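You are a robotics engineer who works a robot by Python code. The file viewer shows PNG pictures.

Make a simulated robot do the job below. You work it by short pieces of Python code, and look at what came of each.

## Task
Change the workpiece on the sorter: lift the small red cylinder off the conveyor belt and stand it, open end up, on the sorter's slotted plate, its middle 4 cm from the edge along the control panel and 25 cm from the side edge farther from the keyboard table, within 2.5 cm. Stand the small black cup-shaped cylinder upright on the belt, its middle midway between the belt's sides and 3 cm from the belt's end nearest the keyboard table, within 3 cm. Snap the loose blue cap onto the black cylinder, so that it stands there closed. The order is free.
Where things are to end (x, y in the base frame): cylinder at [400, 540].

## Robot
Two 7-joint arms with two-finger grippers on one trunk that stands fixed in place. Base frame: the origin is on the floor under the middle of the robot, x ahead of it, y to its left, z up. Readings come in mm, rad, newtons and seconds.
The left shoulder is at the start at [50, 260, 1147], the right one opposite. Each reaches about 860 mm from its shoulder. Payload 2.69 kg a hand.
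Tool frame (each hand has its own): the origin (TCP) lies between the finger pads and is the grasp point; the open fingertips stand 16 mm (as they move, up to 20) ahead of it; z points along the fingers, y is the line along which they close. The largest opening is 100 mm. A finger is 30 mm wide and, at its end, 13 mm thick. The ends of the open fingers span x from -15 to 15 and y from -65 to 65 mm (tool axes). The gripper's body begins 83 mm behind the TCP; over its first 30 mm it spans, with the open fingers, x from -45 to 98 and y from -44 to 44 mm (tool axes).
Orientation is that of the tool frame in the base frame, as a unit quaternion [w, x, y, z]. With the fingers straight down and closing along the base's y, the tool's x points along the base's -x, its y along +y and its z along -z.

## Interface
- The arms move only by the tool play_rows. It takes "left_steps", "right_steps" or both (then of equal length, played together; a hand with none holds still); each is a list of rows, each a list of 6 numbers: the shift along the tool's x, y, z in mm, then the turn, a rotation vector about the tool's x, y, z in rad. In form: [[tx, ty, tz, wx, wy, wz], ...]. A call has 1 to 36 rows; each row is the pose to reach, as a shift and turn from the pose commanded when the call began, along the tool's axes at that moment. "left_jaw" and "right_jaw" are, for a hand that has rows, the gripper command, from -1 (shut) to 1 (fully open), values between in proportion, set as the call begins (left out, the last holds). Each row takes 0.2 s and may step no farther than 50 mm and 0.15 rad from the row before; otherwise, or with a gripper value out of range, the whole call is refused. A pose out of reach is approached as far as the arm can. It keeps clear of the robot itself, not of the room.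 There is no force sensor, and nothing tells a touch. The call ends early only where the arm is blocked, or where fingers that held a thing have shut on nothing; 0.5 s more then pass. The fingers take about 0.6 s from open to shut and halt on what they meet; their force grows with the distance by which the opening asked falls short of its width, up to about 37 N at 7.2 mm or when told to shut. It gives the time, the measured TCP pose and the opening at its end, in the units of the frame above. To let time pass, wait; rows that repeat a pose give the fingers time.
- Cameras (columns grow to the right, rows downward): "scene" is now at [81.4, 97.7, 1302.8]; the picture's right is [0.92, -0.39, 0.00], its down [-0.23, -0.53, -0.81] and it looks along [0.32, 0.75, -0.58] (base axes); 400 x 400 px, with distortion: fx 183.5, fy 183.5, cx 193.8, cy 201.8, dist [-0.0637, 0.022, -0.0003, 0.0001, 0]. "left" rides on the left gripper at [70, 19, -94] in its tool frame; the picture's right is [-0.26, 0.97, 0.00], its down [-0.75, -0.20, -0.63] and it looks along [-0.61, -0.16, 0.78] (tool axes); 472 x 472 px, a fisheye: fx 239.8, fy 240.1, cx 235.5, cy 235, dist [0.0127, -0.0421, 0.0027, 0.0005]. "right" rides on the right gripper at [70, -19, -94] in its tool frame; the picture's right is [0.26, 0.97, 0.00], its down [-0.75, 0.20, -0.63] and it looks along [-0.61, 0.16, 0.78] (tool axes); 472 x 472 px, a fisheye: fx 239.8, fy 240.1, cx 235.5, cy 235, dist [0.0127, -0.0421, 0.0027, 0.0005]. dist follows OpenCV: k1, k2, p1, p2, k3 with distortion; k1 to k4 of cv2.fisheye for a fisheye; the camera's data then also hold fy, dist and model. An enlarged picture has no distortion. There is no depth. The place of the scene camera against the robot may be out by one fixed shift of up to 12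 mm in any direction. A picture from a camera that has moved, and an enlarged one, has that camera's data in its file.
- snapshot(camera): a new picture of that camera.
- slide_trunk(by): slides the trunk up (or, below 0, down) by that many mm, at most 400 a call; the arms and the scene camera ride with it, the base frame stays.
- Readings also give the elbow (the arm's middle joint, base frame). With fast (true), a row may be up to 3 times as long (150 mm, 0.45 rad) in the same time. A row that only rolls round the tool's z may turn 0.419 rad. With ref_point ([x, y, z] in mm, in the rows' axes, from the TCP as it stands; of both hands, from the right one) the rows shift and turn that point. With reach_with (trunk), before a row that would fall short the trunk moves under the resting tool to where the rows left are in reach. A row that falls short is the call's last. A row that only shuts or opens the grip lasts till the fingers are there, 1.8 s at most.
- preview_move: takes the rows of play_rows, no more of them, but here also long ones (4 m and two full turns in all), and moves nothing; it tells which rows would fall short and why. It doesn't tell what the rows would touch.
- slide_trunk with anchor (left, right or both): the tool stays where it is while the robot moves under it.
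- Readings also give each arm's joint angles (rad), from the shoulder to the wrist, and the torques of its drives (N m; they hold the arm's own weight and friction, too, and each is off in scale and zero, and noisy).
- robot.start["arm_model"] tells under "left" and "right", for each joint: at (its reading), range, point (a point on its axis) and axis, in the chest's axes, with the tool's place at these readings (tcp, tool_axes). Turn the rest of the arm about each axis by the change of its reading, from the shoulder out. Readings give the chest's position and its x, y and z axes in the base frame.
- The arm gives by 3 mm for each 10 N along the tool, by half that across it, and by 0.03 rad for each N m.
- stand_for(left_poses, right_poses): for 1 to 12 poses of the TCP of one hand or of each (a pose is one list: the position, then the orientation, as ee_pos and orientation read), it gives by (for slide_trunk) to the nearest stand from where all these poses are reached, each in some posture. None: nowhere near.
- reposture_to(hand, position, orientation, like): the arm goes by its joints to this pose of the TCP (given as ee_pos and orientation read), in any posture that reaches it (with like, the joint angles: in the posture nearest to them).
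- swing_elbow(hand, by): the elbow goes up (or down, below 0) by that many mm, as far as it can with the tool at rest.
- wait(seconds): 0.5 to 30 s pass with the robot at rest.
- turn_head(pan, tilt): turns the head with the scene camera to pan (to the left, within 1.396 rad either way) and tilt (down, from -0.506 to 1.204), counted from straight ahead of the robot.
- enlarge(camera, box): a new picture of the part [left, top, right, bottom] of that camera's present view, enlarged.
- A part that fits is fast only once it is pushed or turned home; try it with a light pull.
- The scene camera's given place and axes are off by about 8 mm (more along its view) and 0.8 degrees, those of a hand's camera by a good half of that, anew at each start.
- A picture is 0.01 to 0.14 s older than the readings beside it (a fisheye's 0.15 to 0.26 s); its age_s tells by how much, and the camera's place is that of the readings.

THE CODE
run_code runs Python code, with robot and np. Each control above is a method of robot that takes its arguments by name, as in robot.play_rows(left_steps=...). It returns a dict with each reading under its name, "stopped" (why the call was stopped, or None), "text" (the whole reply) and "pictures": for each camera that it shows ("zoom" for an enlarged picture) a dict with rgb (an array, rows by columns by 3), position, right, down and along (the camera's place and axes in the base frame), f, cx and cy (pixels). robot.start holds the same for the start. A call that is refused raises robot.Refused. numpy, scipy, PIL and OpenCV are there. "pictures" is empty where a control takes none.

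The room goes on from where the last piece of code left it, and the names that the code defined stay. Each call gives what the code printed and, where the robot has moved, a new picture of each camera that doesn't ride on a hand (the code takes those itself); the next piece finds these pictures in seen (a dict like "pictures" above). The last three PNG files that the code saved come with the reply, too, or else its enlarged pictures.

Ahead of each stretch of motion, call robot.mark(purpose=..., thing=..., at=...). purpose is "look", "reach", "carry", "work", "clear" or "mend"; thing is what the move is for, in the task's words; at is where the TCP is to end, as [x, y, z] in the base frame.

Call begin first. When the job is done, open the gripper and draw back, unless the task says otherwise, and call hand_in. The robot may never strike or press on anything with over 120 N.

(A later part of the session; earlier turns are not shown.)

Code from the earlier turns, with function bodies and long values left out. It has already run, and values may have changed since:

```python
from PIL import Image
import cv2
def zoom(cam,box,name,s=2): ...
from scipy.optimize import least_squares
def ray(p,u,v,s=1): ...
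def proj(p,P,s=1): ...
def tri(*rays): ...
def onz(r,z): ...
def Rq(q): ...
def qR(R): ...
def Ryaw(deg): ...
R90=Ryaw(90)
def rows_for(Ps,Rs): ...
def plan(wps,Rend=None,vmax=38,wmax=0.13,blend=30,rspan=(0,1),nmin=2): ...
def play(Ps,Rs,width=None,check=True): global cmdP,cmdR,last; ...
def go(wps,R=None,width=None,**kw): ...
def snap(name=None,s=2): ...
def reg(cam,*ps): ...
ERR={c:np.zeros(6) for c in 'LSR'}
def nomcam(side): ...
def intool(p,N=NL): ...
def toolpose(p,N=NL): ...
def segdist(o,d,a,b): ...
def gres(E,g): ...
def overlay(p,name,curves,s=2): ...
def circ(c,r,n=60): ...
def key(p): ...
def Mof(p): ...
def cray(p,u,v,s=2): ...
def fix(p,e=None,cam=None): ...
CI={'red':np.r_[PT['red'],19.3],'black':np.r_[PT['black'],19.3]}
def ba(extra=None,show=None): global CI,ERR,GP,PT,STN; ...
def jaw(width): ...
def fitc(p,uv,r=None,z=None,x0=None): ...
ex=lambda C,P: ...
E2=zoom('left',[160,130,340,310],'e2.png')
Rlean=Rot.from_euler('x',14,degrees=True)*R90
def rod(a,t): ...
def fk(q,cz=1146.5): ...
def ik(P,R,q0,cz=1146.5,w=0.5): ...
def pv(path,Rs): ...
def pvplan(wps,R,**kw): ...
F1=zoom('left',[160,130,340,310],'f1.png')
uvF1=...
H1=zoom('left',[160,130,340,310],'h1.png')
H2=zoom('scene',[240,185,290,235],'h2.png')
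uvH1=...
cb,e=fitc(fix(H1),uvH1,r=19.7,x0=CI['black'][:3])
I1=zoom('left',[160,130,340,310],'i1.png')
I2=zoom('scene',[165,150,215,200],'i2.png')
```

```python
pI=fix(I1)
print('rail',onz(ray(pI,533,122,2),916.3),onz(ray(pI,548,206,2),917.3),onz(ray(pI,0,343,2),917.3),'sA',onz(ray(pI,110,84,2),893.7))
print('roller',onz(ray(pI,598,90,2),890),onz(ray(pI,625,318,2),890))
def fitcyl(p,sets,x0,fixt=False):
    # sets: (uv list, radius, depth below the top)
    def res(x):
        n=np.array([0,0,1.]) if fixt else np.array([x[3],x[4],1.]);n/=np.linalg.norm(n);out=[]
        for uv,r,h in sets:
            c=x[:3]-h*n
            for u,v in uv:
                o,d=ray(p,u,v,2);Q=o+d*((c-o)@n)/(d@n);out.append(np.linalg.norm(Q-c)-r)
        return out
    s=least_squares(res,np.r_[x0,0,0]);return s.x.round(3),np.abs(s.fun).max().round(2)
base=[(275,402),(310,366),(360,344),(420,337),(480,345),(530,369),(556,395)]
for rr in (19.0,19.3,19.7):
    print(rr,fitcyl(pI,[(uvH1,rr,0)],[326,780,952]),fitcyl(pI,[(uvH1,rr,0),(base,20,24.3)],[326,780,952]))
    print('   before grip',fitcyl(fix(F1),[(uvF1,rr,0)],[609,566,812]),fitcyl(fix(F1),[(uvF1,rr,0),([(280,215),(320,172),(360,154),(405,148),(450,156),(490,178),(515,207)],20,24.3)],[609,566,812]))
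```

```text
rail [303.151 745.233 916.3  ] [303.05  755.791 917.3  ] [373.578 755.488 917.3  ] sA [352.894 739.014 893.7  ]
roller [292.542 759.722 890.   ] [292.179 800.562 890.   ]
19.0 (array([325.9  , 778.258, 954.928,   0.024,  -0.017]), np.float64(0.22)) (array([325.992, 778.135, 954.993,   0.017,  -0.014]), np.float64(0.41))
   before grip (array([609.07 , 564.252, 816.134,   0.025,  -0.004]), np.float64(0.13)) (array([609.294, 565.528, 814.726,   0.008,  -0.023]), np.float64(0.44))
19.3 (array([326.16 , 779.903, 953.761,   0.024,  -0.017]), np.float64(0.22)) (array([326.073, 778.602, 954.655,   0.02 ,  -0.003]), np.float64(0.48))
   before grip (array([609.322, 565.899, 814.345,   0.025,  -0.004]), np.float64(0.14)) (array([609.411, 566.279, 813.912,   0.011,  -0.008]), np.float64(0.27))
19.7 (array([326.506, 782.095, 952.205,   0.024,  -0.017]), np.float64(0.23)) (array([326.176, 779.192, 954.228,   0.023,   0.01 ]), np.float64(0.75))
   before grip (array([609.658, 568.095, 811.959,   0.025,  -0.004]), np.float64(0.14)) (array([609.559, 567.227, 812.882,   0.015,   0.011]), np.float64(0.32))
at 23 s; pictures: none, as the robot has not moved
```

```python
robot.mark(purpose='carry',thing='small black cup-shaped cylinder',at=[326,776.5,929])
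r=go([[326,776.5,929]],vmax=10)
robot.mark(purpose='clear',thing='small black cup-shaped cylinder',at=[326,776.5,929])
r=jaw(56)
J1=zoom('left',[160,130,340,310],'j1.png')
robot.mark(purpose='reach',thing='loose blue cap',at=[501,541,806])
r=go([[326,776.5,1000],[430,630,980],[501,541,890],[501,541,822]],R90,blend=[28,60,35],rspan=(0.15,0.8))
L7=snap()
K1=zoom('left',[160,130,340,310],'k1.png')
K2=zoom('scene',[175,155,275,255],'k2.png')
```

```text
4 rows; stopped None pos [326.0, 776.8, 928.7] err [ 0.   0.3 -0.3] [ 0.001 -0.001 -0.   ] w 40.3 chest [-0.5, -0.1, 1145.6] elbow [41.4, 587.8, 1177.8]
  q [0.628, 1.716, -0.852, 1.293, 1.513, -1.307, 1.23] tau [5.1, 16.01, 7.25, -2.07, -0.33, 0.14, -0.02]
1 rows; stopped None pos [325.8, 776.3, 928.4] err [-0.2 -0.2 -0.6] [ 0.001 -0.001 -0.   ] w 56.5 chest [-0.5, -0.1, 1145.6] elbow [42.6, 589.5, 1184.1]
  q [0.628, 1.717, -0.853, 1.297, 1.513, -1.306, 1.232] tau [5.47, 15.63, 7.52, -2.3, -0.32, 0.06, -0.08]
j1.png (472, 472, 3) {'position': array([ 307. ,  685.2, 1002.7]), 'right': array([-0.966,  0.25 ,  0.061]), 'down': array([0.199, 0.577, 0.792]), 'along': array([ 0.163,  0.778, -0.607]), 'f': 554.6, 'cx': 193.4, 'cy': 279.5, 'age_s': 0.242}
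15 rows; stopped None pos [501.8, 540.2, 821.9] err [ 0.8 -0.8 -0.1] [-0.003  0.     0.003] w 56.5 chest [-0.5, -0.1, 1145.5] elbow [178.4, 539.2, 1025.6]
  q [0.731, 1.037, -0.646, 1.281, 1.155, -1.606, 1.62] tau [11.85, 10.84, 6.85, 2.46, -0.05, 0.14, -0.01]
k1.png (472, 472, 3) {'position': array([483.1, 469.9, 915.6]), 'right': array([-0.966,  0.258,  0.001]), 'down': array([0.201, 0.753, 0.627]), 'along': array([ 0.161,  0.606, -0.779]), 'f': 554.6, 'cx': 193.4, 'cy': 279.5, 'age_s': 0.225}
k2.png (400, 400, 3) {'position': array([  81.4,   97.8, 1302.3]), 'right': array([ 0.921, -0.39 ,  0.   ]), 'down': array([-0.226, -0.534, -0.815]), 'along': array([ 0.318,  0.75 , -0.58 ]), 'f': 722.1, 'cx': 74.6, 'cy': 186.8, 'age_s': 0.046}
at 29 s; pictures: scene, j1.png, k1.png, k2.png
```

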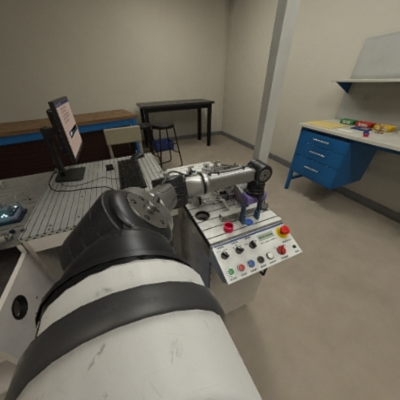

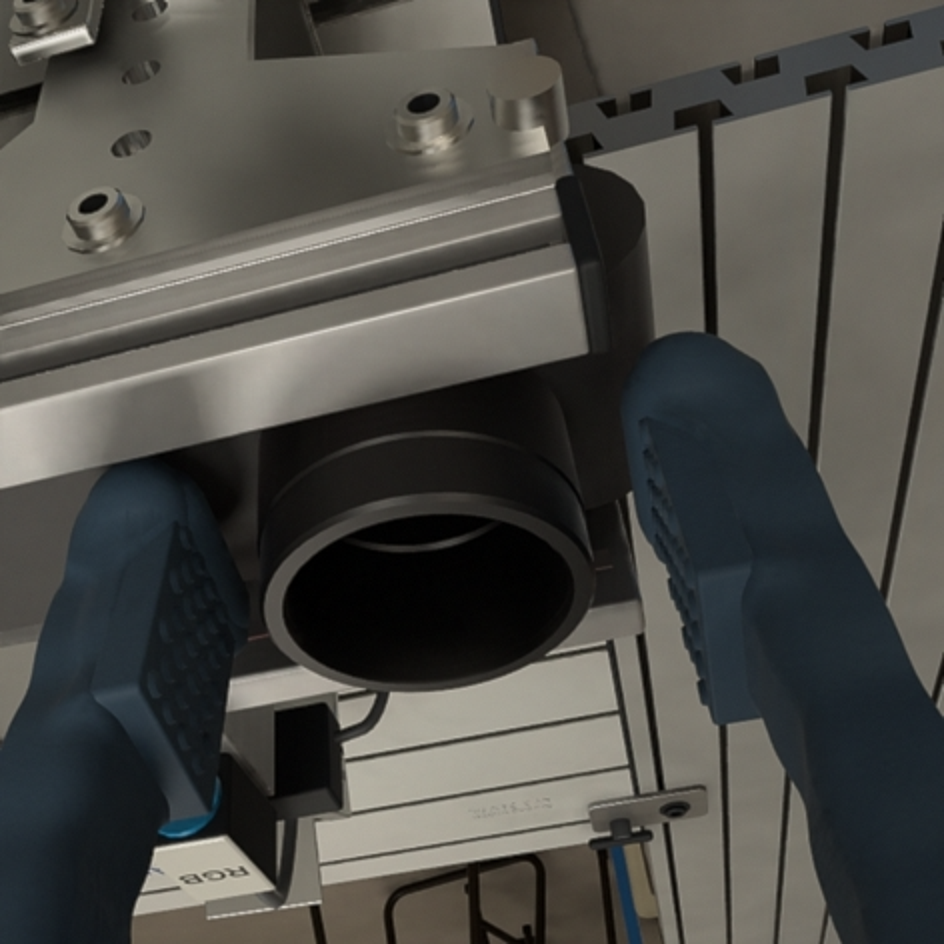

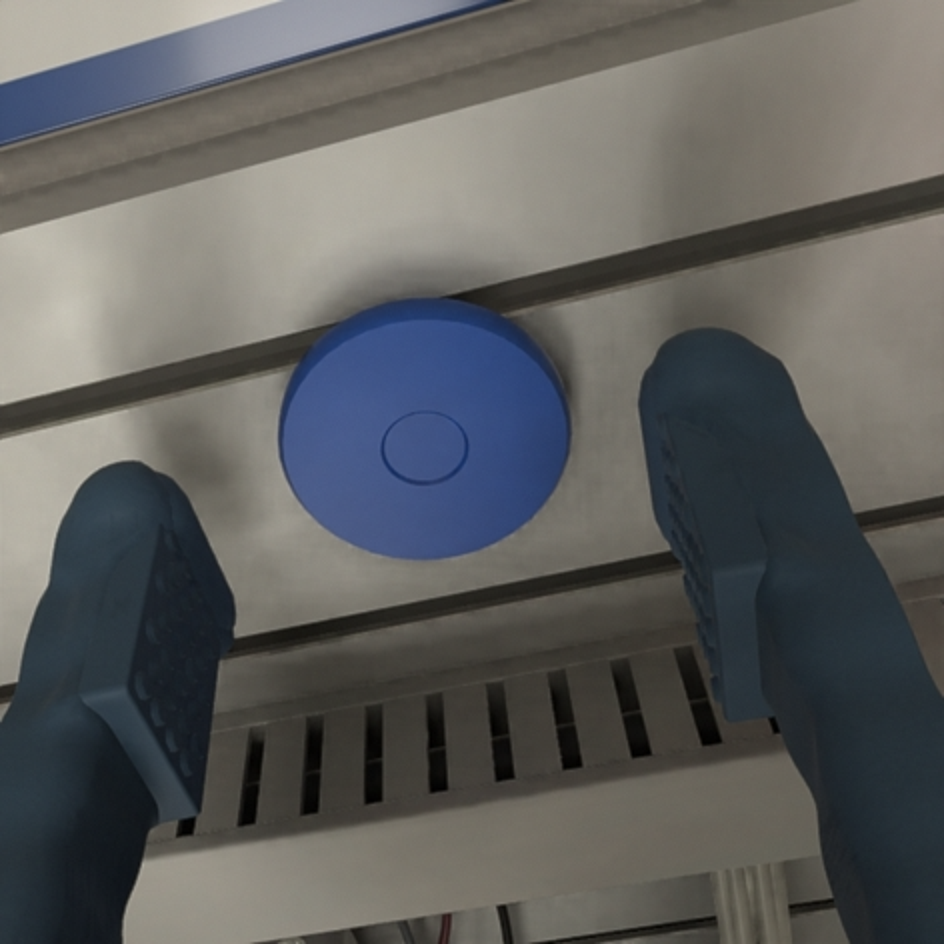

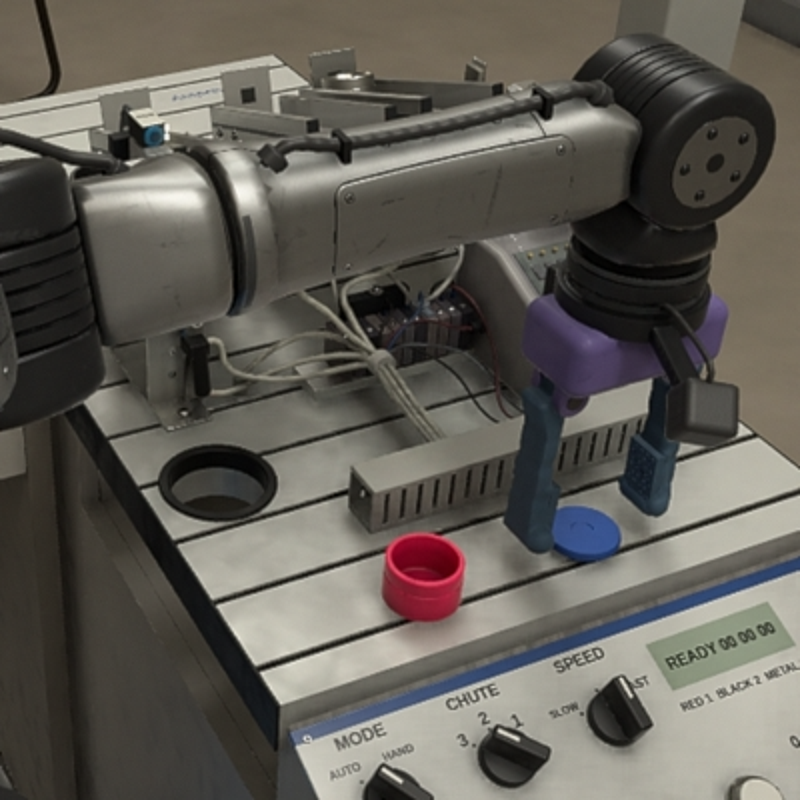

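```python
from scipy.ndimage import map_coordinates, gaussian_filter
def edges(p,uv,nrm,half=5,s=2):
    im=gaussian_filter(p['rgb'].astype(float),(0.6,0.6,0)); ts=np.arange(-half,half+.01,0.25); out=[];st=[]
    for a,n in zip(uv,nrm):
        Q=(np.array(a)+ts[:,None]*n+0.5)/s-0.5
        pr=np.stack([map_coordinates(im[...,c],[Q[:,1],Q[:,0]],order=3,prefilter=False) for c in range(3)],1)
        g=np.linalg.norm(np.gradient(pr,axis=0),axis=1); i=g.argmax(); out.append(np.array(a)+ts[i]*n); st.append(g[i] if 0<i<len(ts)-1 else 0)
    return np.array(out),np.array(st)
def ellpts(p,uv,half=4,n=90,thr=0.6):
    (cx,cy),(A,B),an=cv2.fitEllipse(np.array(uv,np.float32)); t=np.linspace(0,2*np.pi,n,endpoint=False); an=np.radians(an)
    Rm=np.array([[np.cos(an),-np.sin(an)],[np.sin(an),np.cos(an)]])
    P=np.stack([A/2*np.cos(t),B/2*np.sin(t)],1)@Rm.T+[cx,cy]; N=np.stack([B*np.cos(t),A*np.sin(t)],1)@Rm.T; N/=np.linalg.norm(N,axis=1)[:,None]
    Q,st=edges(p,P,N,half); return Q[st>thr]
def T(p): return fix(intool(p),ERR['L'])
uvK=ellpts(K1,[(283,442),(300,382),(352,336),(422,319),(490,333),(545,375),(567,435),(550,497),(498,543),(425,559),(355,544),(303,503)])
print('cap',len(uvK),fitc(T(K1),uvK,r=19.15,x0=[0,0,27]))
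uvE=ellpts(E2,[(248,570),(267,501),(327,447),(415,427),(505,441),(570,489),(597,560),(575,634),(510,684),(425,700),(335,682),(273,634)])
print('red on plate',fitc(T(E2),uvE,r=19.85,x0=[0,0,0]))
def line(p,pts,z):
    Q,_=edges(p,pts,[np.array([0.26,0.97])]*len(pts),6); return np.array([onz(ray(T(p),u,v,2),z)[0] for u,v in Q]).round(2)
for z in (22,23,24): print('E2',z,line(E2,[(50,250),(800,50)],z),line(E2,[(50,432),(900,238)],z),line(E2,[(260,686),(640,617)],z))
for z in (34,35,36): print('K1',z,line(K1,[(50,221),(780,20)],z),line(K1,[(50,392),(900,185)],z),line(K1,[(300,625),(620,563)],z))
```

```text
cap 77 (array([-0.63,  0.72, 26.64]), np.float64(0.41))
red on plate (array([ 1.52,  0.01, -2.65]), np.float64(0.56))
E2 22 [39.57 39.24] [16.99 16.45] [-33.4  -33.83]
E2 23 [39.24 38.9 ] [16.47 15.93] [-34.33 -34.77]
E2 24 [38.91 38.57] [15.96 15.41] [-35.26 -35.7 ]
K1 34 [39.3  39.21] [16.9  16.84] [-32.86 -32.84]
K1 35 [39.   38.91] [16.43 16.37] [-33.71 -33.68]
K1 36 [38.69 38.6 ] [15.96 15.9 ] [-34.55 -34.53]
at 29 s; pictures: none, as the robot has not moved
```

```python
robot.mark(purpose='reach',thing='loose blue cap',at=[500.4,541.6,806.2])
r=go([[500.4,541.6,806.2]],vmax=8)
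M0=robot.enlarge(camera='left',box=[160,130,340,310])['pictures']['zoom']
r=jaw(0)
M1=zoom('left',[160,130,340,310],'m1.png')
M2=zoom('scene',[228,198,268,238],'m2.png')
```

```text
2 rows; stopped None pos [499.2, 541.3, 809.5] err [-1.2 -0.3  3.3] [-0.003  0.     0.003] w 56.0 chest [-0.9, -1.2, 1144.7] elbow [180.4, 536.7, 1019.9]
  q [0.71, 1.03, -0.646, 1.265, 1.15, -1.578, 1.611] tau [10.32, 9.7, 5.11, 0.79, -0.41, 0.33, -0.05]
1 rows; stopped None pos [498.7, 541.5, 809.4] err [-1.7 -0.1  3.2] [-0.003  0.     0.003] w 40.3 chest [-0.7, -0.9, 1144.5] elbow [180.1, 536.1, 1018.2]
  q [0.709, 1.031, -0.646, 1.271, 1.15, -1.578, 1.614] tau [9.77, 10.45, 5.4, 1.2, -0.33, 0.52, -0.04]
m1.png (472, 472, 3) {'position': array([481.8, 471.5, 903.3]), 'right': array([-0.967,  0.255,  0.   ]), 'down': array([0.199, 0.752, 0.628]), 'along': array([ 0.16 ,  0.607, -0.778]), 'f': 554.6, 'cx': 193.4, 'cy': 279.5, 'age_s': 0.235}
m2.png (400, 400, 3) {'position': array([  80.7,   97. , 1302.5]), 'right': array([ 0.921, -0.39 ,  0.   ]), 'down': array([-0.226, -0.533, -0.815]), 'along': array([ 0.318,  0.751, -0.579]), 'f': 1796.9, 'cx': -335.8, 'cy': 39.3, 'age_s': 0.024}
at 31 s; pictures: scene, m1.png, m2.png
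```

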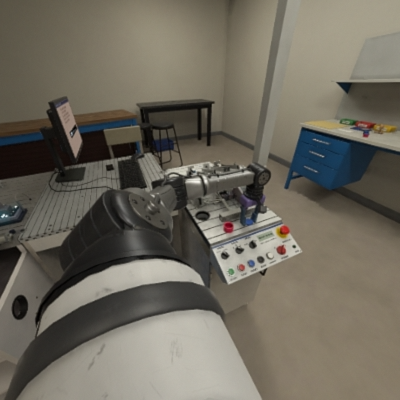

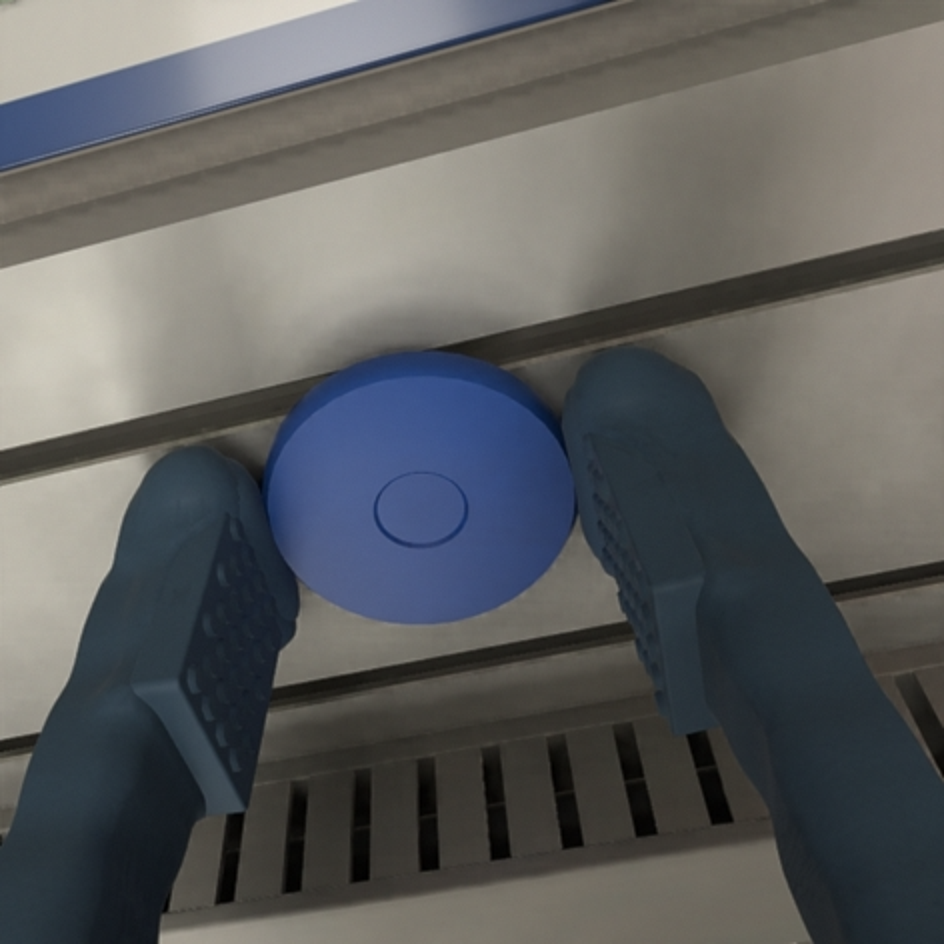

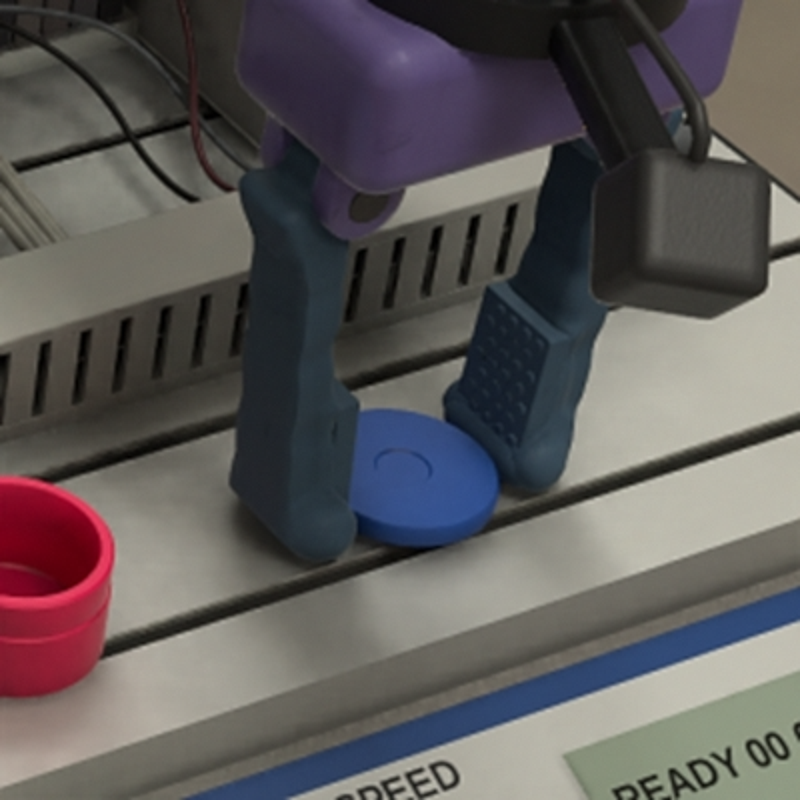

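```python
capuv=[(267,503),(286,441),(342,393),(418,376),(492,390),(552,432),(577,495),(558,558),(502,606),(422,624),(346,608),(290,566)]
uvM=ellpts(M1,capuv);print('cap',len(uvM),fitc(T(M1),uvM,r=19.15,x0=[0,0,14]),fitcyl(T(M1),[(uvM,19.15,0)],[0,0,14]))
robot.mark(purpose='carry',thing='loose blue cap',at=[326,779,950])
r=go([[500.4,541.6,890],[430,630,985],[326,779,1015],[326,779,975]],R90,blend=[35,60,20],vmax=34)
L8=snap()
N1=zoom('left',[160,130,340,310],'n1.png')
N2=zoom('scene',[165,150,215,200],'n2.png')
```

```text
cap 90 (array([-0.64, -0.2 , 12.9 ]), np.float64(0.48)) (array([-0.453, -0.177, 12.621,  0.005,  0.007]), np.float64(0.42))
16 rows; stopped None pos [325.2, 778.2, 975.4] err [-0.8 -0.8  0.4] [-0.001 -0.001  0.003] w 40.3 chest [-0.4, -1.1, 1146.6] elbow [66.6, 590.5, 1150.3]
  q [0.672, 1.581, -0.569, 1.011, 1.524, -1.663, 1.005] tau [5.55, 16.98, 6.36, -0.1, 0.04, 0.13, -0.01]
n1.png (472, 472, 3) {'position': array([ 307.7,  708.3, 1067.3]), 'right': array([-0.967,  0.256, -0.002]), 'down': array([0.198, 0.752, 0.629]), 'along': array([ 0.162,  0.608, -0.777]), 'f': 554.6, 'cx': 193.4, 'cy': 279.5, 'age_s': 0.236}
n2.png (400, 400, 3) {'position': array([  81.4,   97.8, 1302.7]), 'right': array([ 0.921, -0.39 ,  0.   ]), 'down': array([-0.226, -0.534, -0.815]), 'along': array([ 0.318,  0.75 , -0.58 ]), 'f': 1459.4, 'cx': 230.1, 'cy': 414.5, 'age_s': 0.024}
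at 34 s; pictures: scene, n1.png, n2.png
```

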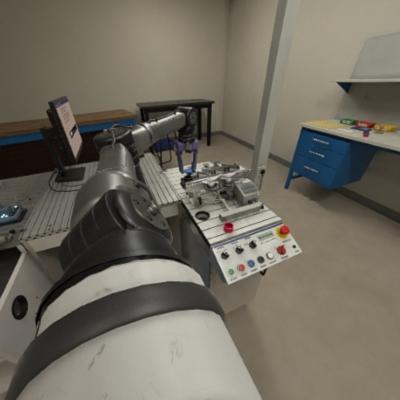

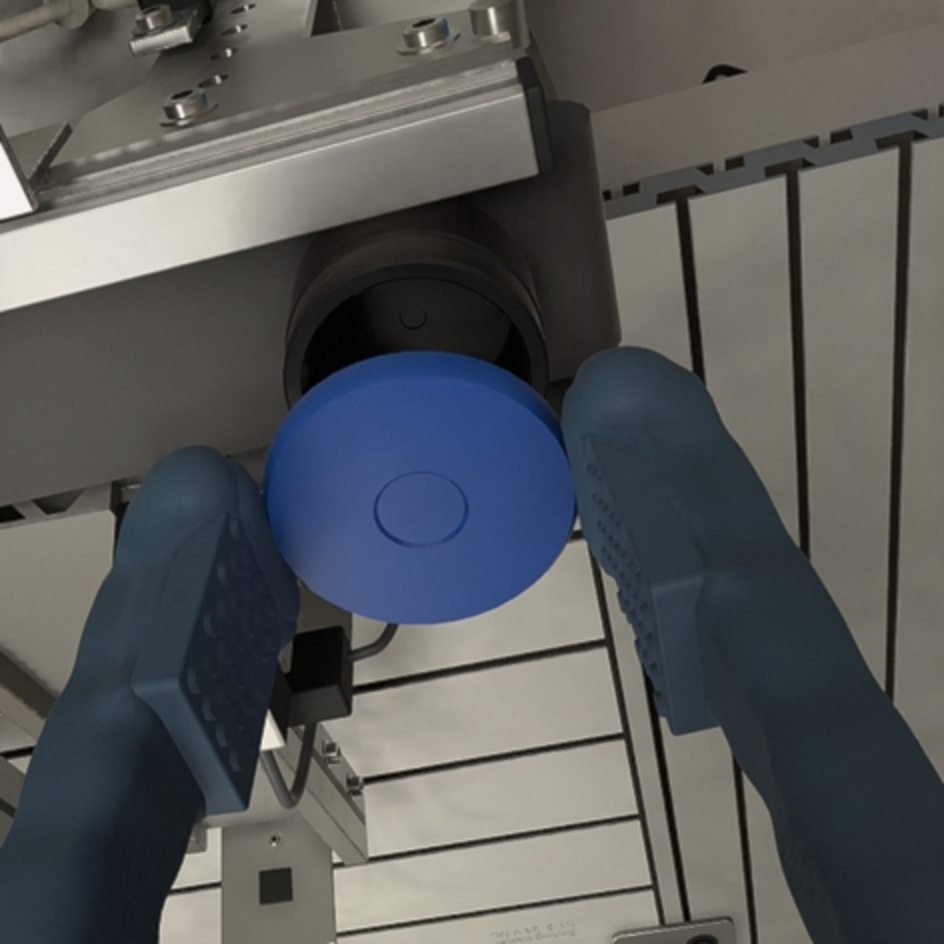

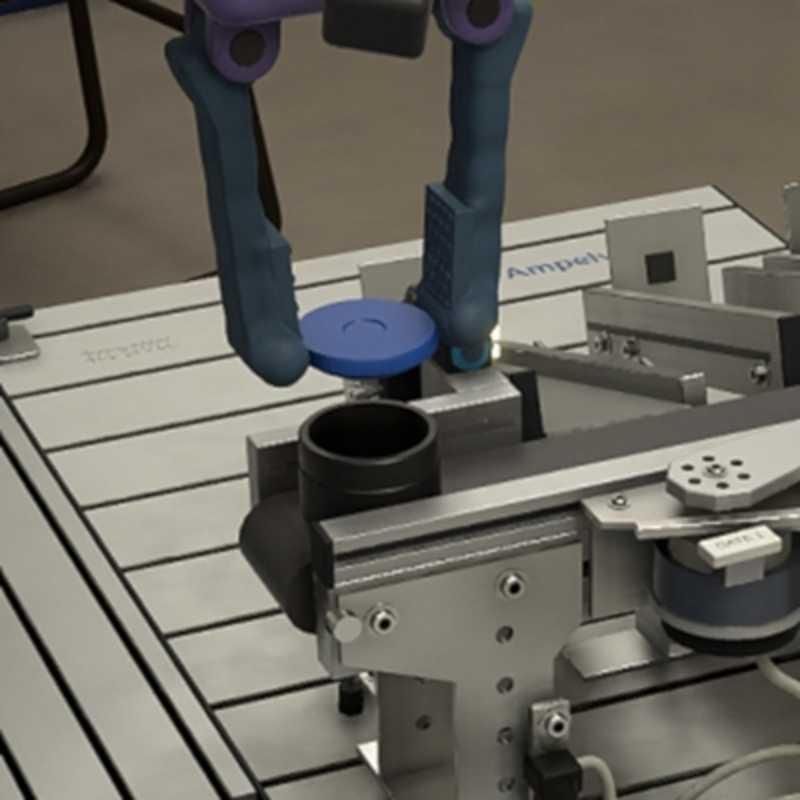

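```python
N3=robot.enlarge(camera='left',box=[192,172,292,272])['pictures']['zoom']
def show(p,name,g=0.55):
    Image.fromarray((255*(p['rgb']/255.)**g).astype(np.uint8)).resize((p['rgb'].shape[1]*2,)*2,Image.BICUBIC).save(name)
show(N3,'n3.png')
pr=robot.snapshot(camera='right')['pictures']['right']; reg('R',pr)
uv=proj(fix(pr),[326,779,945])[0];print(uv)
Image.fromarray(pr['rgb']).resize((944,944),Image.BICUBIC).save('r1.png')
```

```text
[477.8   216.805]
at 34 s; pictures: n3.png, r1.png
```

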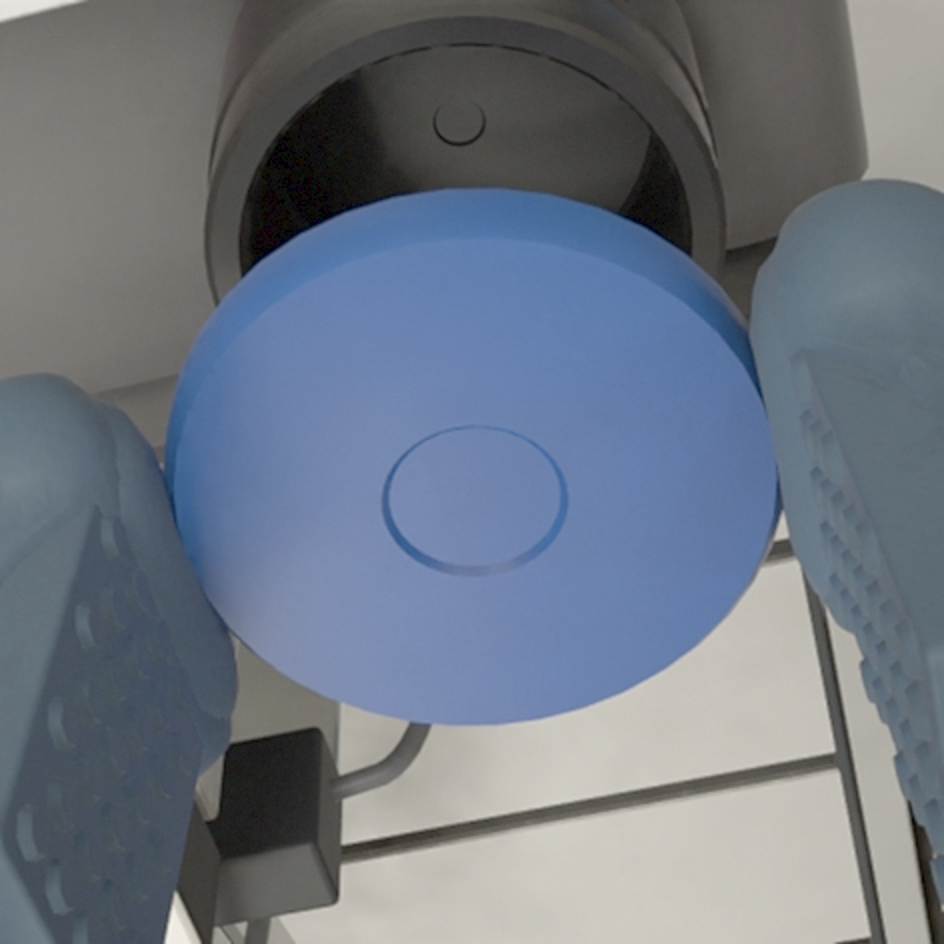

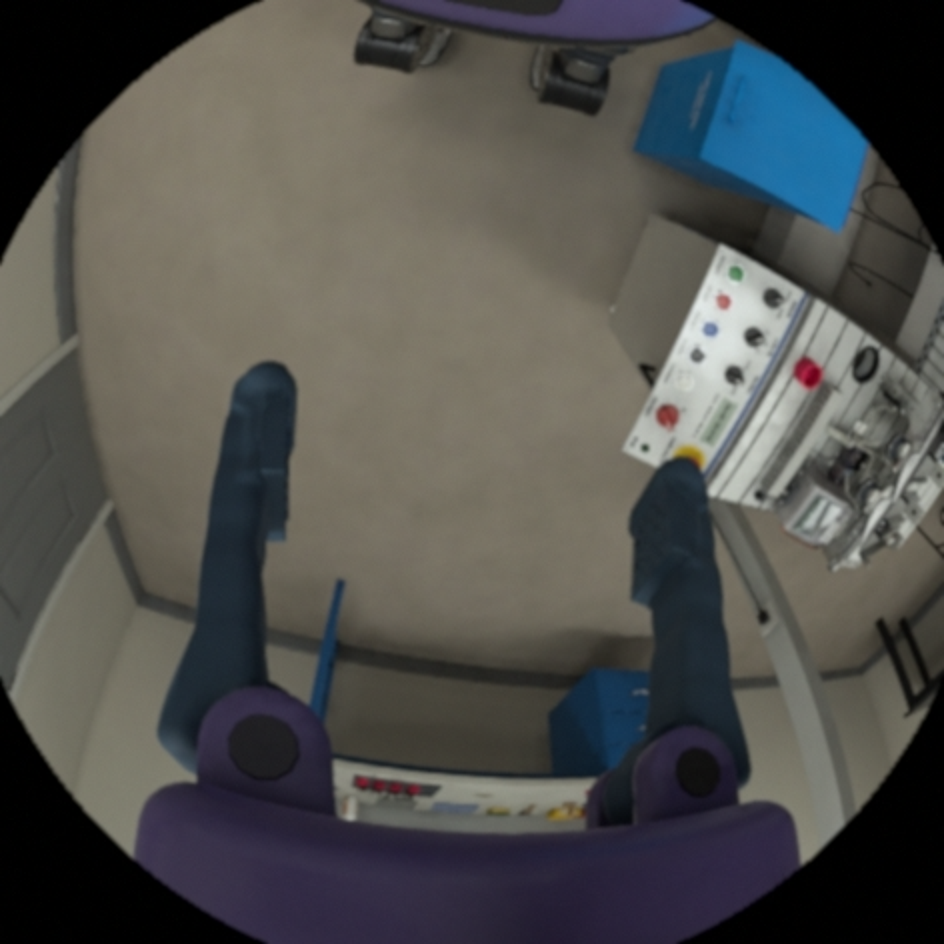

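```python
reg('S',N2,I2,M2,K2,H2)
capN=ellpts(N3,[(175,484),(212,365),(322,271),(470,238),(615,266),(730,347),(777,470),(743,594),(634,689),(476,725),(327,693),(218,610)],half=6,thr=0.3)
cc,e=fitc(T(N3),capN,r=19.15,x0=[0,0,13]);print('cap',cc,e,fitcyl(T(N3),[(capN,19.15,0)],[0,0,14]))
inner=[(240,245),(252,175),(290,117),(345,73),(405,49),(465,43),(530,51),(590,77),(645,122),(680,175),(692,232)]
outer=[(207,245),(222,165),(262,103),(330,48),(400,21),(465,15),(540,24),(610,55),(672,107),(712,168),(725,235)]
for ri in (16.5,17,17.5): print('inner',ri,fitc(T(N3),inner,r=ri,x0=[0,0,44]))
for ri in (19.2,19.5,19.8): print('outer',ri,fitc(T(N3),outer,r=ri,x0=[0,0,44]))
# scene ellipses
capS=ellpts(N2,[(301,333),(320,310),(368,299),(415,307),(436,329),(417,352),(368,364),(322,356)],half=3,thr=0.4)
blkS=ellpts(N2,[(309,433),(326,414),(368,404),(411,412),(429,430),(412,450),(368,460),(327,453)],half=3,thr=0.4)
print(cv2.fitEllipse(capS.astype(np.float32)),cv2.fitEllipse(blkS.astype(np.float32)))
Pt,Rt=toolpose(N3);capW=Pt+Rt.apply(cc)
cs=fitc(fix(N2),capS,z=capW[2],x0=[326,779,19])[0];print('cap world',capW,'scene',cs)
for z in (928,929,930,931,932):
    h=fitc(fix(N3),inner,z=z,x0=[326,779,17])[0];h2=fitc(fix(N3),outer,z=z,x0=[326,779,19])[0]; s_=fitc(fix(N2),blkS,z=z,x0=[326,779,17])[0]
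    print(z,'hand',h[:2]-capW[:2],h[2],h2[:2]-capW[:2],h2[2],'scene',s_[:2]-cs[:2],s_[2])
```

```text
cap [-0.71 -0.17 12.92] 0.44 (array([-0.509, -0.152, 12.611,  0.006,  0.01 ]), np.float64(0.37))
inner 16.5 (array([ 1.49,  0.3 , 40.5 ]), np.float64(0.16))
inner 17 (array([-0.88, -0.19, 44.74]), np.float64(0.16))
inner 17.5 (array([-3.25, -0.68, 48.98]), np.float64(0.17))
outer 19.2 (array([-0.1 , -0.05, 42.65]), np.float64(0.18))
outer 19.5 (array([-1.34, -0.31, 44.87]), np.float64(0.18))
outer 19.8 (array([-2.59, -0.57, 47.09]), np.float64(0.19))
((366.72918701171875, 329.6959533691406), (62.94209671020508, 135.27542114257812), 88.2567367553711) ((368.11865234375, 430.2901306152344), (55.810550689697266, 120.26890563964844), 88.47797393798828)
cap world [326.595 779.003 960.362] scene [326.84 776.94  18.82]
928 hand [0.125 0.447] 17.06 [0.235 0.847] 19.55 scene [0.58 2.86] 16.8
929 hand [ 0.015 -0.113] 16.94 [0.115 0.277] 19.42 scene [-0.08  1.04] 16.75
930 hand [-0.105 -0.663] 16.83 [ 0.005 -0.283] 19.28 scene [-0.75 -0.79] 16.71
931 hand [-0.215 -1.223] 16.71 [-0.115 -0.843] 19.15 scene [-1.41 -2.61] 16.67
932 hand [-0.335 -1.783] 16.59 [-0.225 -1.403] 19.01 scene [-2.08 -4.43] 16.62
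at 34 s; pictures: none, as the robot has not moved
```

```python
robot.mark(purpose='carry',thing='loose blue cap',at=[326,778.8,951])
r=go([[326,778.8,951]],vmax=8)
O1=robot.enlarge(camera='left',box=[160,130,340,310])['pictures']['zoom'];show(O1,'o1.png',0.7)
O2=robot.enlarge(camera='scene',box=[172,160,204,192])['pictures']['zoom'];reg('S',O2);show(O2,'o2.png',0.7)
```

```text
6 rows; stopped None pos [325.0, 777.8, 951.8] err [-1.  -1.   0.8] [-0.001 -0.001  0.003] w 40.3 chest [-0.4, -1.0, 1146.6] elbow [65.7, 591.2, 1152.6]
  q [0.625, 1.592, -0.62, 1.018, 1.583, -1.583, 1.009] tau [5.58, 16.81, 6.4, -1.05, 0.05, 0.12, -0.09]
at 36 s; pictures: scene, o1.png, o2.png
```

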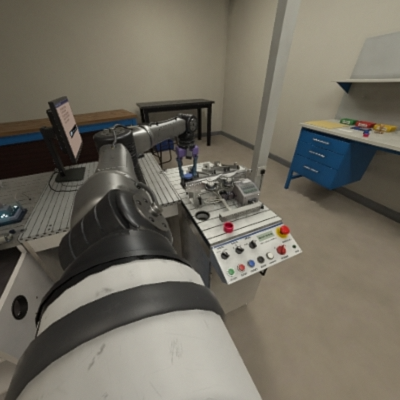

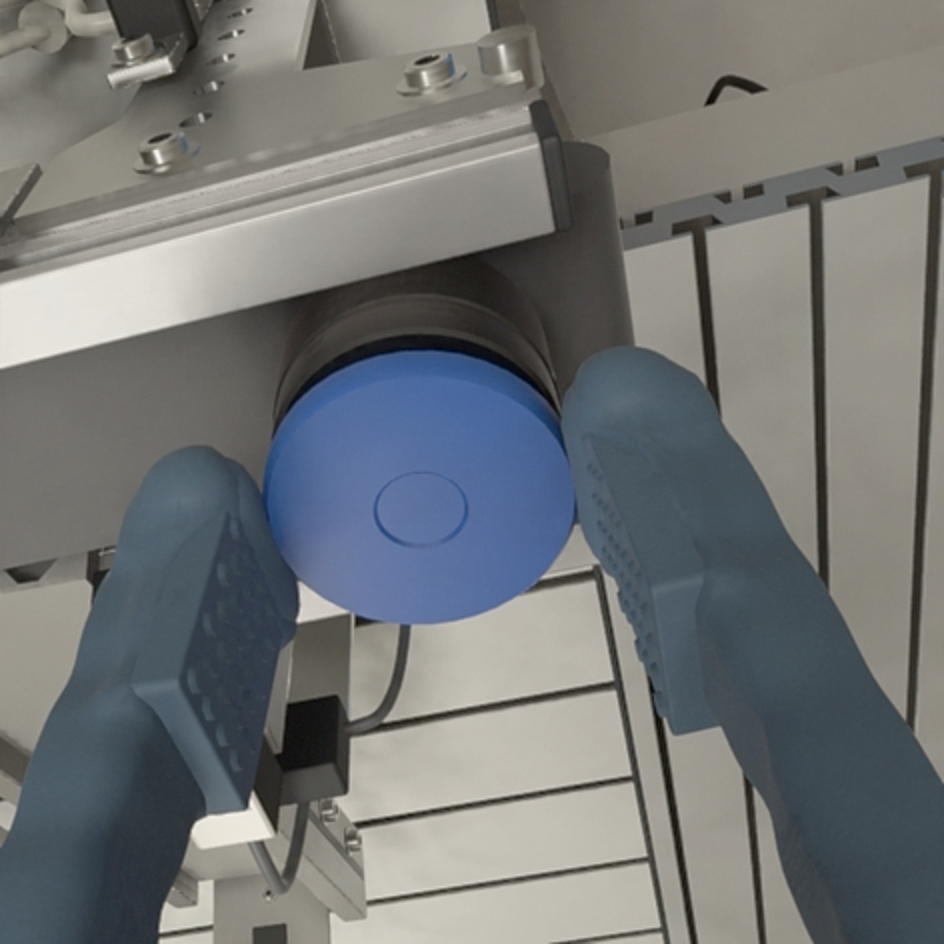

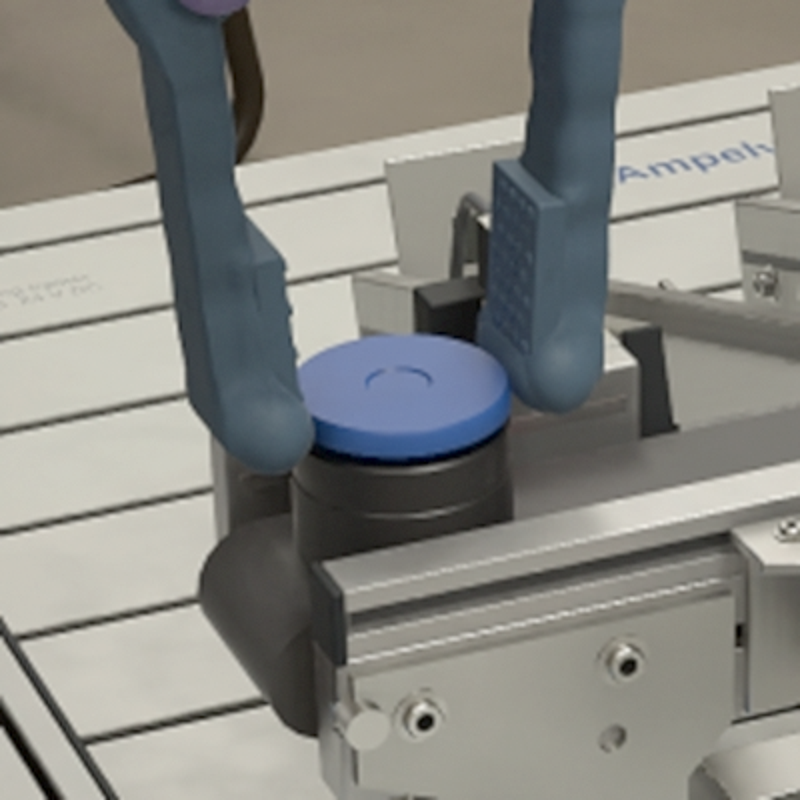

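```python
robot.mark(purpose='work',thing='loose blue cap',at=[326,778.8,948])
r=go([[326,778.8,941.5]],vmax=3.5)
P1=robot.enlarge(camera='left',box=[160,130,340,310])['pictures']['zoom'];show(P1,'p1.png',0.7)
P2=robot.enlarge(camera='scene',box=[172,160,204,192])['pictures']['zoom'];reg('S',P2);show(P2,'p2.png',0.7)
```

```text
6 rows; stopped None pos [324.2, 777.6, 948.4] err [-1.8 -1.2  6.9] [ 0.004 -0.007  0.003] w 40.3 chest [-0.9, -0.1, 1147.2] elbow [67.0, 590.2, 1155.1]
  q [0.613, 1.595, -0.632, 1.019, 1.6, -1.56, 1.009] tau [2.15, 12.45, 2.77, -0.64, 0.01, -0.02, -0.05]
at 37 s; pictures: scene, p1.png, p2.png
```

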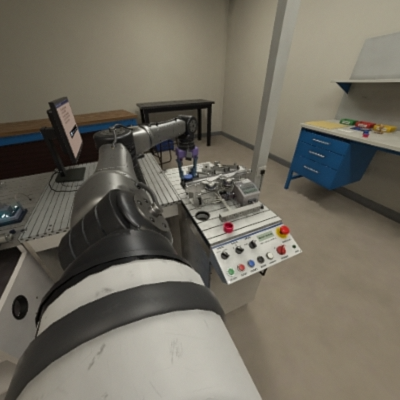

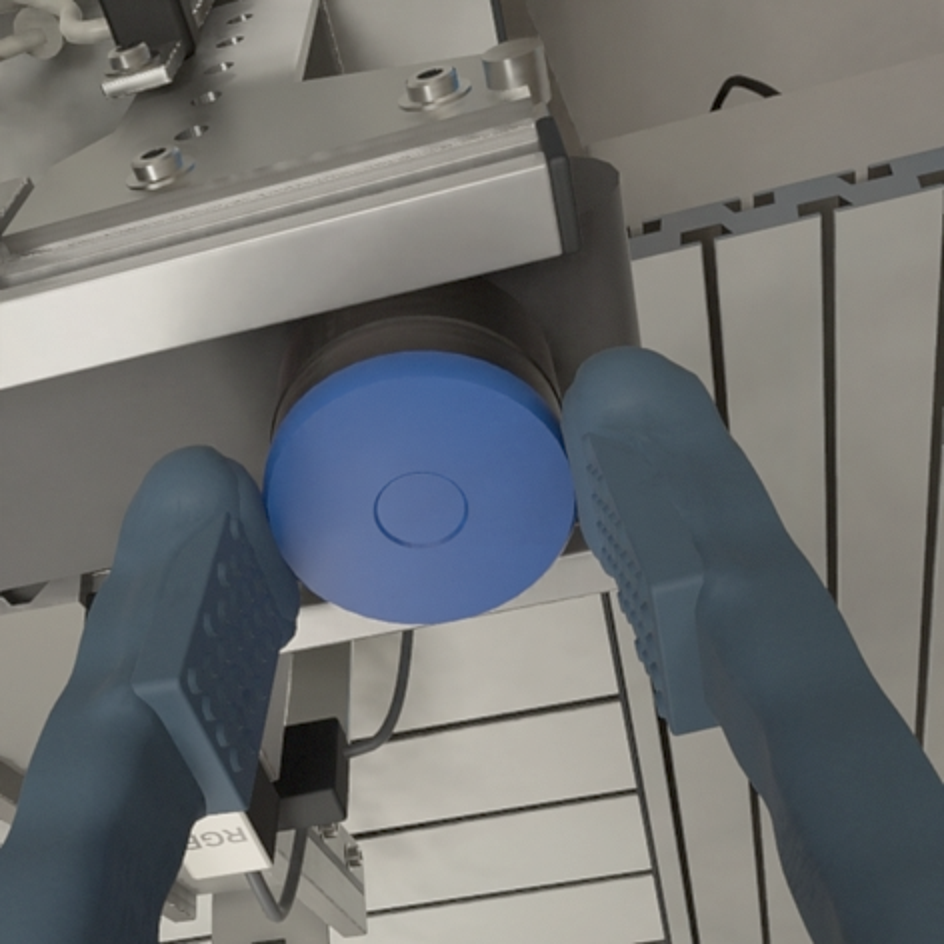

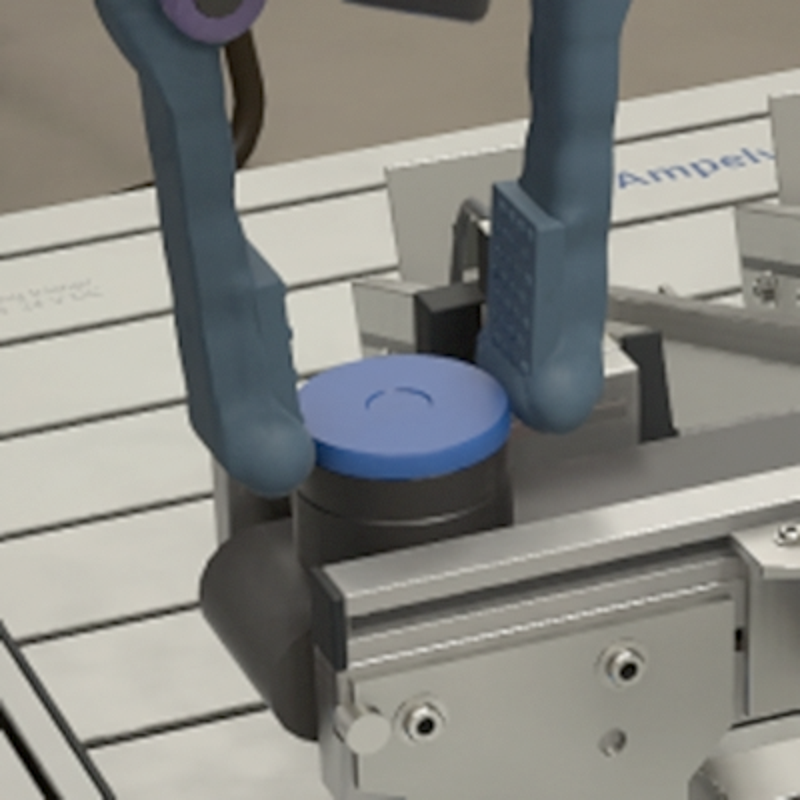

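```python
robot.mark(purpose='work',thing='loose blue cap',at=[326,778.8,954])
r=go([[326,778.8,954]],vmax=6)
Q1=robot.enlarge(camera='left',box=[160,130,340,310])['pictures']['zoom'];show(Q1,'q1.png',0.7)
Q2=robot.enlarge(camera='scene',box=[172,160,204,192])['pictures']['zoom'];reg('S',Q2);show(Q2,'q2.png',0.7)
```

```text
4 rows; stopped None pos [326.3, 779.6, 954.4] err [0.3 0.8 0.4] [-0.001  0.001  0.003] w 40.3 chest [0.6, -0.1, 1146.5] elbow [67.6, 589.6, 1154.6]
  q [0.63, 1.588, -0.611, 1.012, 1.574, -1.593, 1.005] tau [6.17, 16.56, 6.72, -0.76, -0.1, 0.02, -0.03]
at 38 s; pictures: scene, q1.png, q2.png
```

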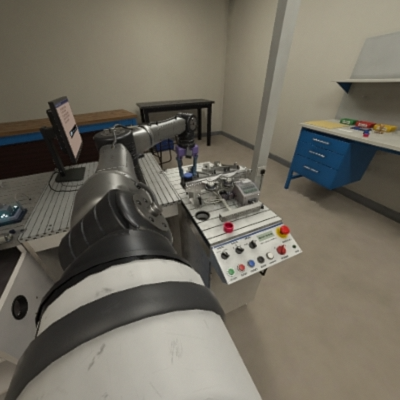

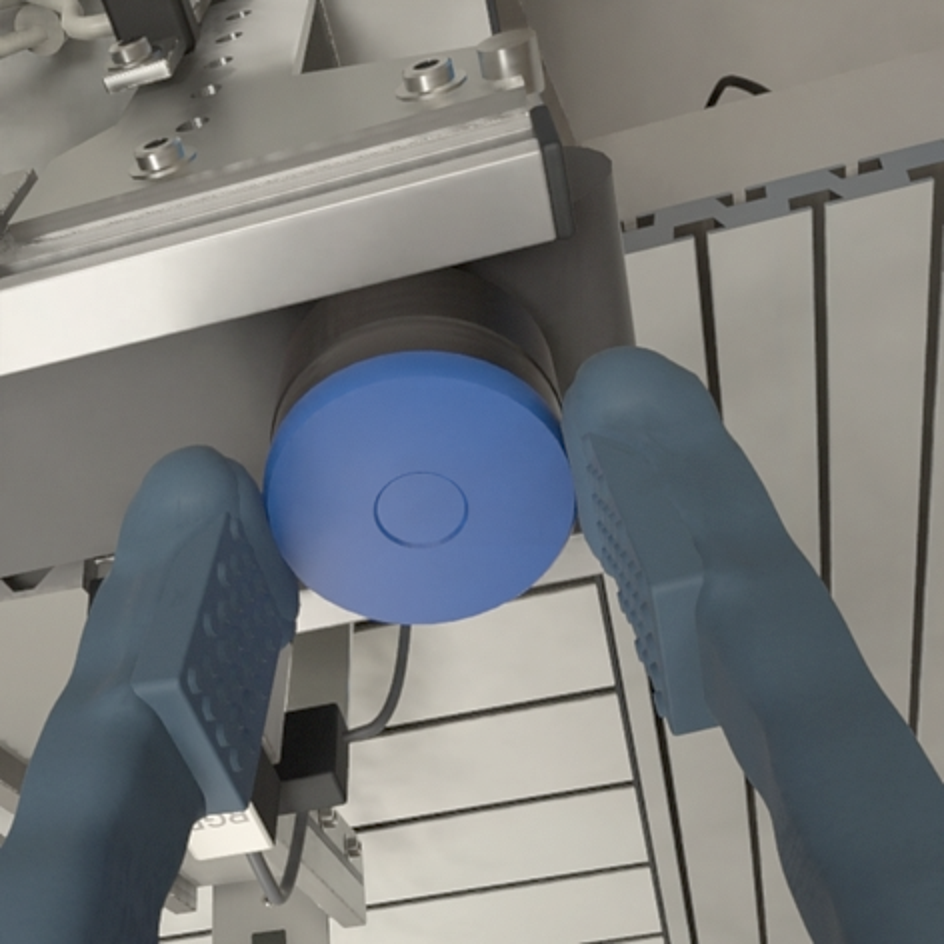

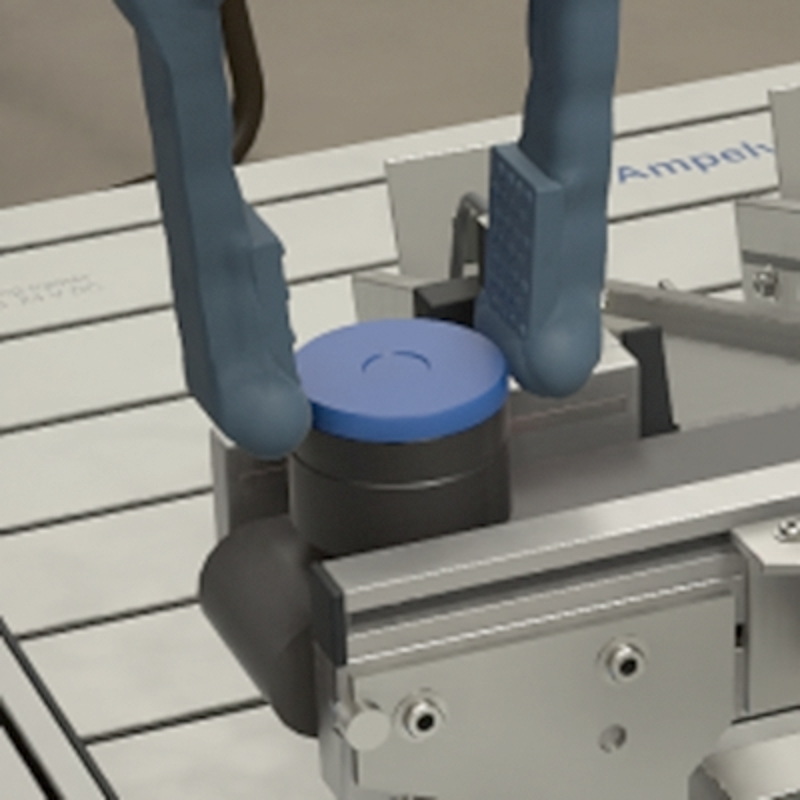

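```python
robot.mark(purpose='carry',thing='small black cup-shaped cylinder',at=[326,778.8,947.8])
r=go([[326,778.8,947.8]],vmax=6)
robot.mark(purpose='clear',thing='small black cup-shaped cylinder',at=[326,700,1070])
r=jaw(70)
r=go([[326,778.8,1020],[326,700,1070]],blend=35)
L9=snap('l9.png')
U1=zoom('scene',[170,150,290,270],'u1.png');reg('S',U1)
U2=zoom('scene',[172,160,204,192],'u2.png');reg('S',U2)
```

```text
2 rows; stopped None pos [324.6, 780.1, 948.6] err [-1.4  1.3  0.8] [-0.001  0.001  0.003] w 40.3 chest [0.5, -0.3, 1146.6] elbow [64.4, 589.4, 1150.3]
  q [0.62, 1.588, -0.621, 1.012, 1.585, -1.576, 1.005] tau [5.41, 17.19, 6.26, -0.4, 0.09, 0.09, -0.02]
1 rows; stopped None pos [326.0, 778.8, 948.3] err [0.  0.  0.5] [-0.001  0.001  0.003] w 70.0 chest [0.5, -0.3, 1146.6] elbow [66.4, 590.6, 1152.0]
  q [0.618, 1.59, -0.625, 1.014, 1.588, -1.573, 1.005] tau [5.91, 16.67, 6.63, -0.83, -0.05, 0.04, -0.04]
8 rows; stopped None pos [326.1, 701.0, 1069.4] err [ 0.1  1.  -0.6] [-0.001  0.001  0.004] w 70.0 chest [0.6, -0.1, 1146.6] elbow [38.4, 587.9, 1183.0]
  q [0.757, 1.707, -0.49, 1.337, 1.606, -1.857, 1.265] tau [5.68, 14.2, 7.06, -0.49, 0.08, 0.14, -0.02]
u1.png (400, 400, 3) {'position': array([  81.5,   97.9, 1302.6]), 'right': array([ 0.921, -0.39 ,  0.   ]), 'down': array([-0.226, -0.534, -0.815]), 'along': array([ 0.318,  0.75 , -0.58 ]), 'f': 598.1, 'cx': 78.6, 'cy': 172.1, 'age_s': 0.024}
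u2.png (400, 400, 3) {'position': array([  81.5,   97.9, 1302.6]), 'right': array([ 0.921, -0.39 ,  0.   ]), 'down': array([-0.226, -0.534, -0.815]), 'along': array([ 0.318,  0.75 , -0.58 ]), 'f': 2280.2, 'cx': 272.2, 'cy': 521.7, 'age_s': 0.024}
at 42 s; pictures: scene, l9.png, u1.png, u2.png
```

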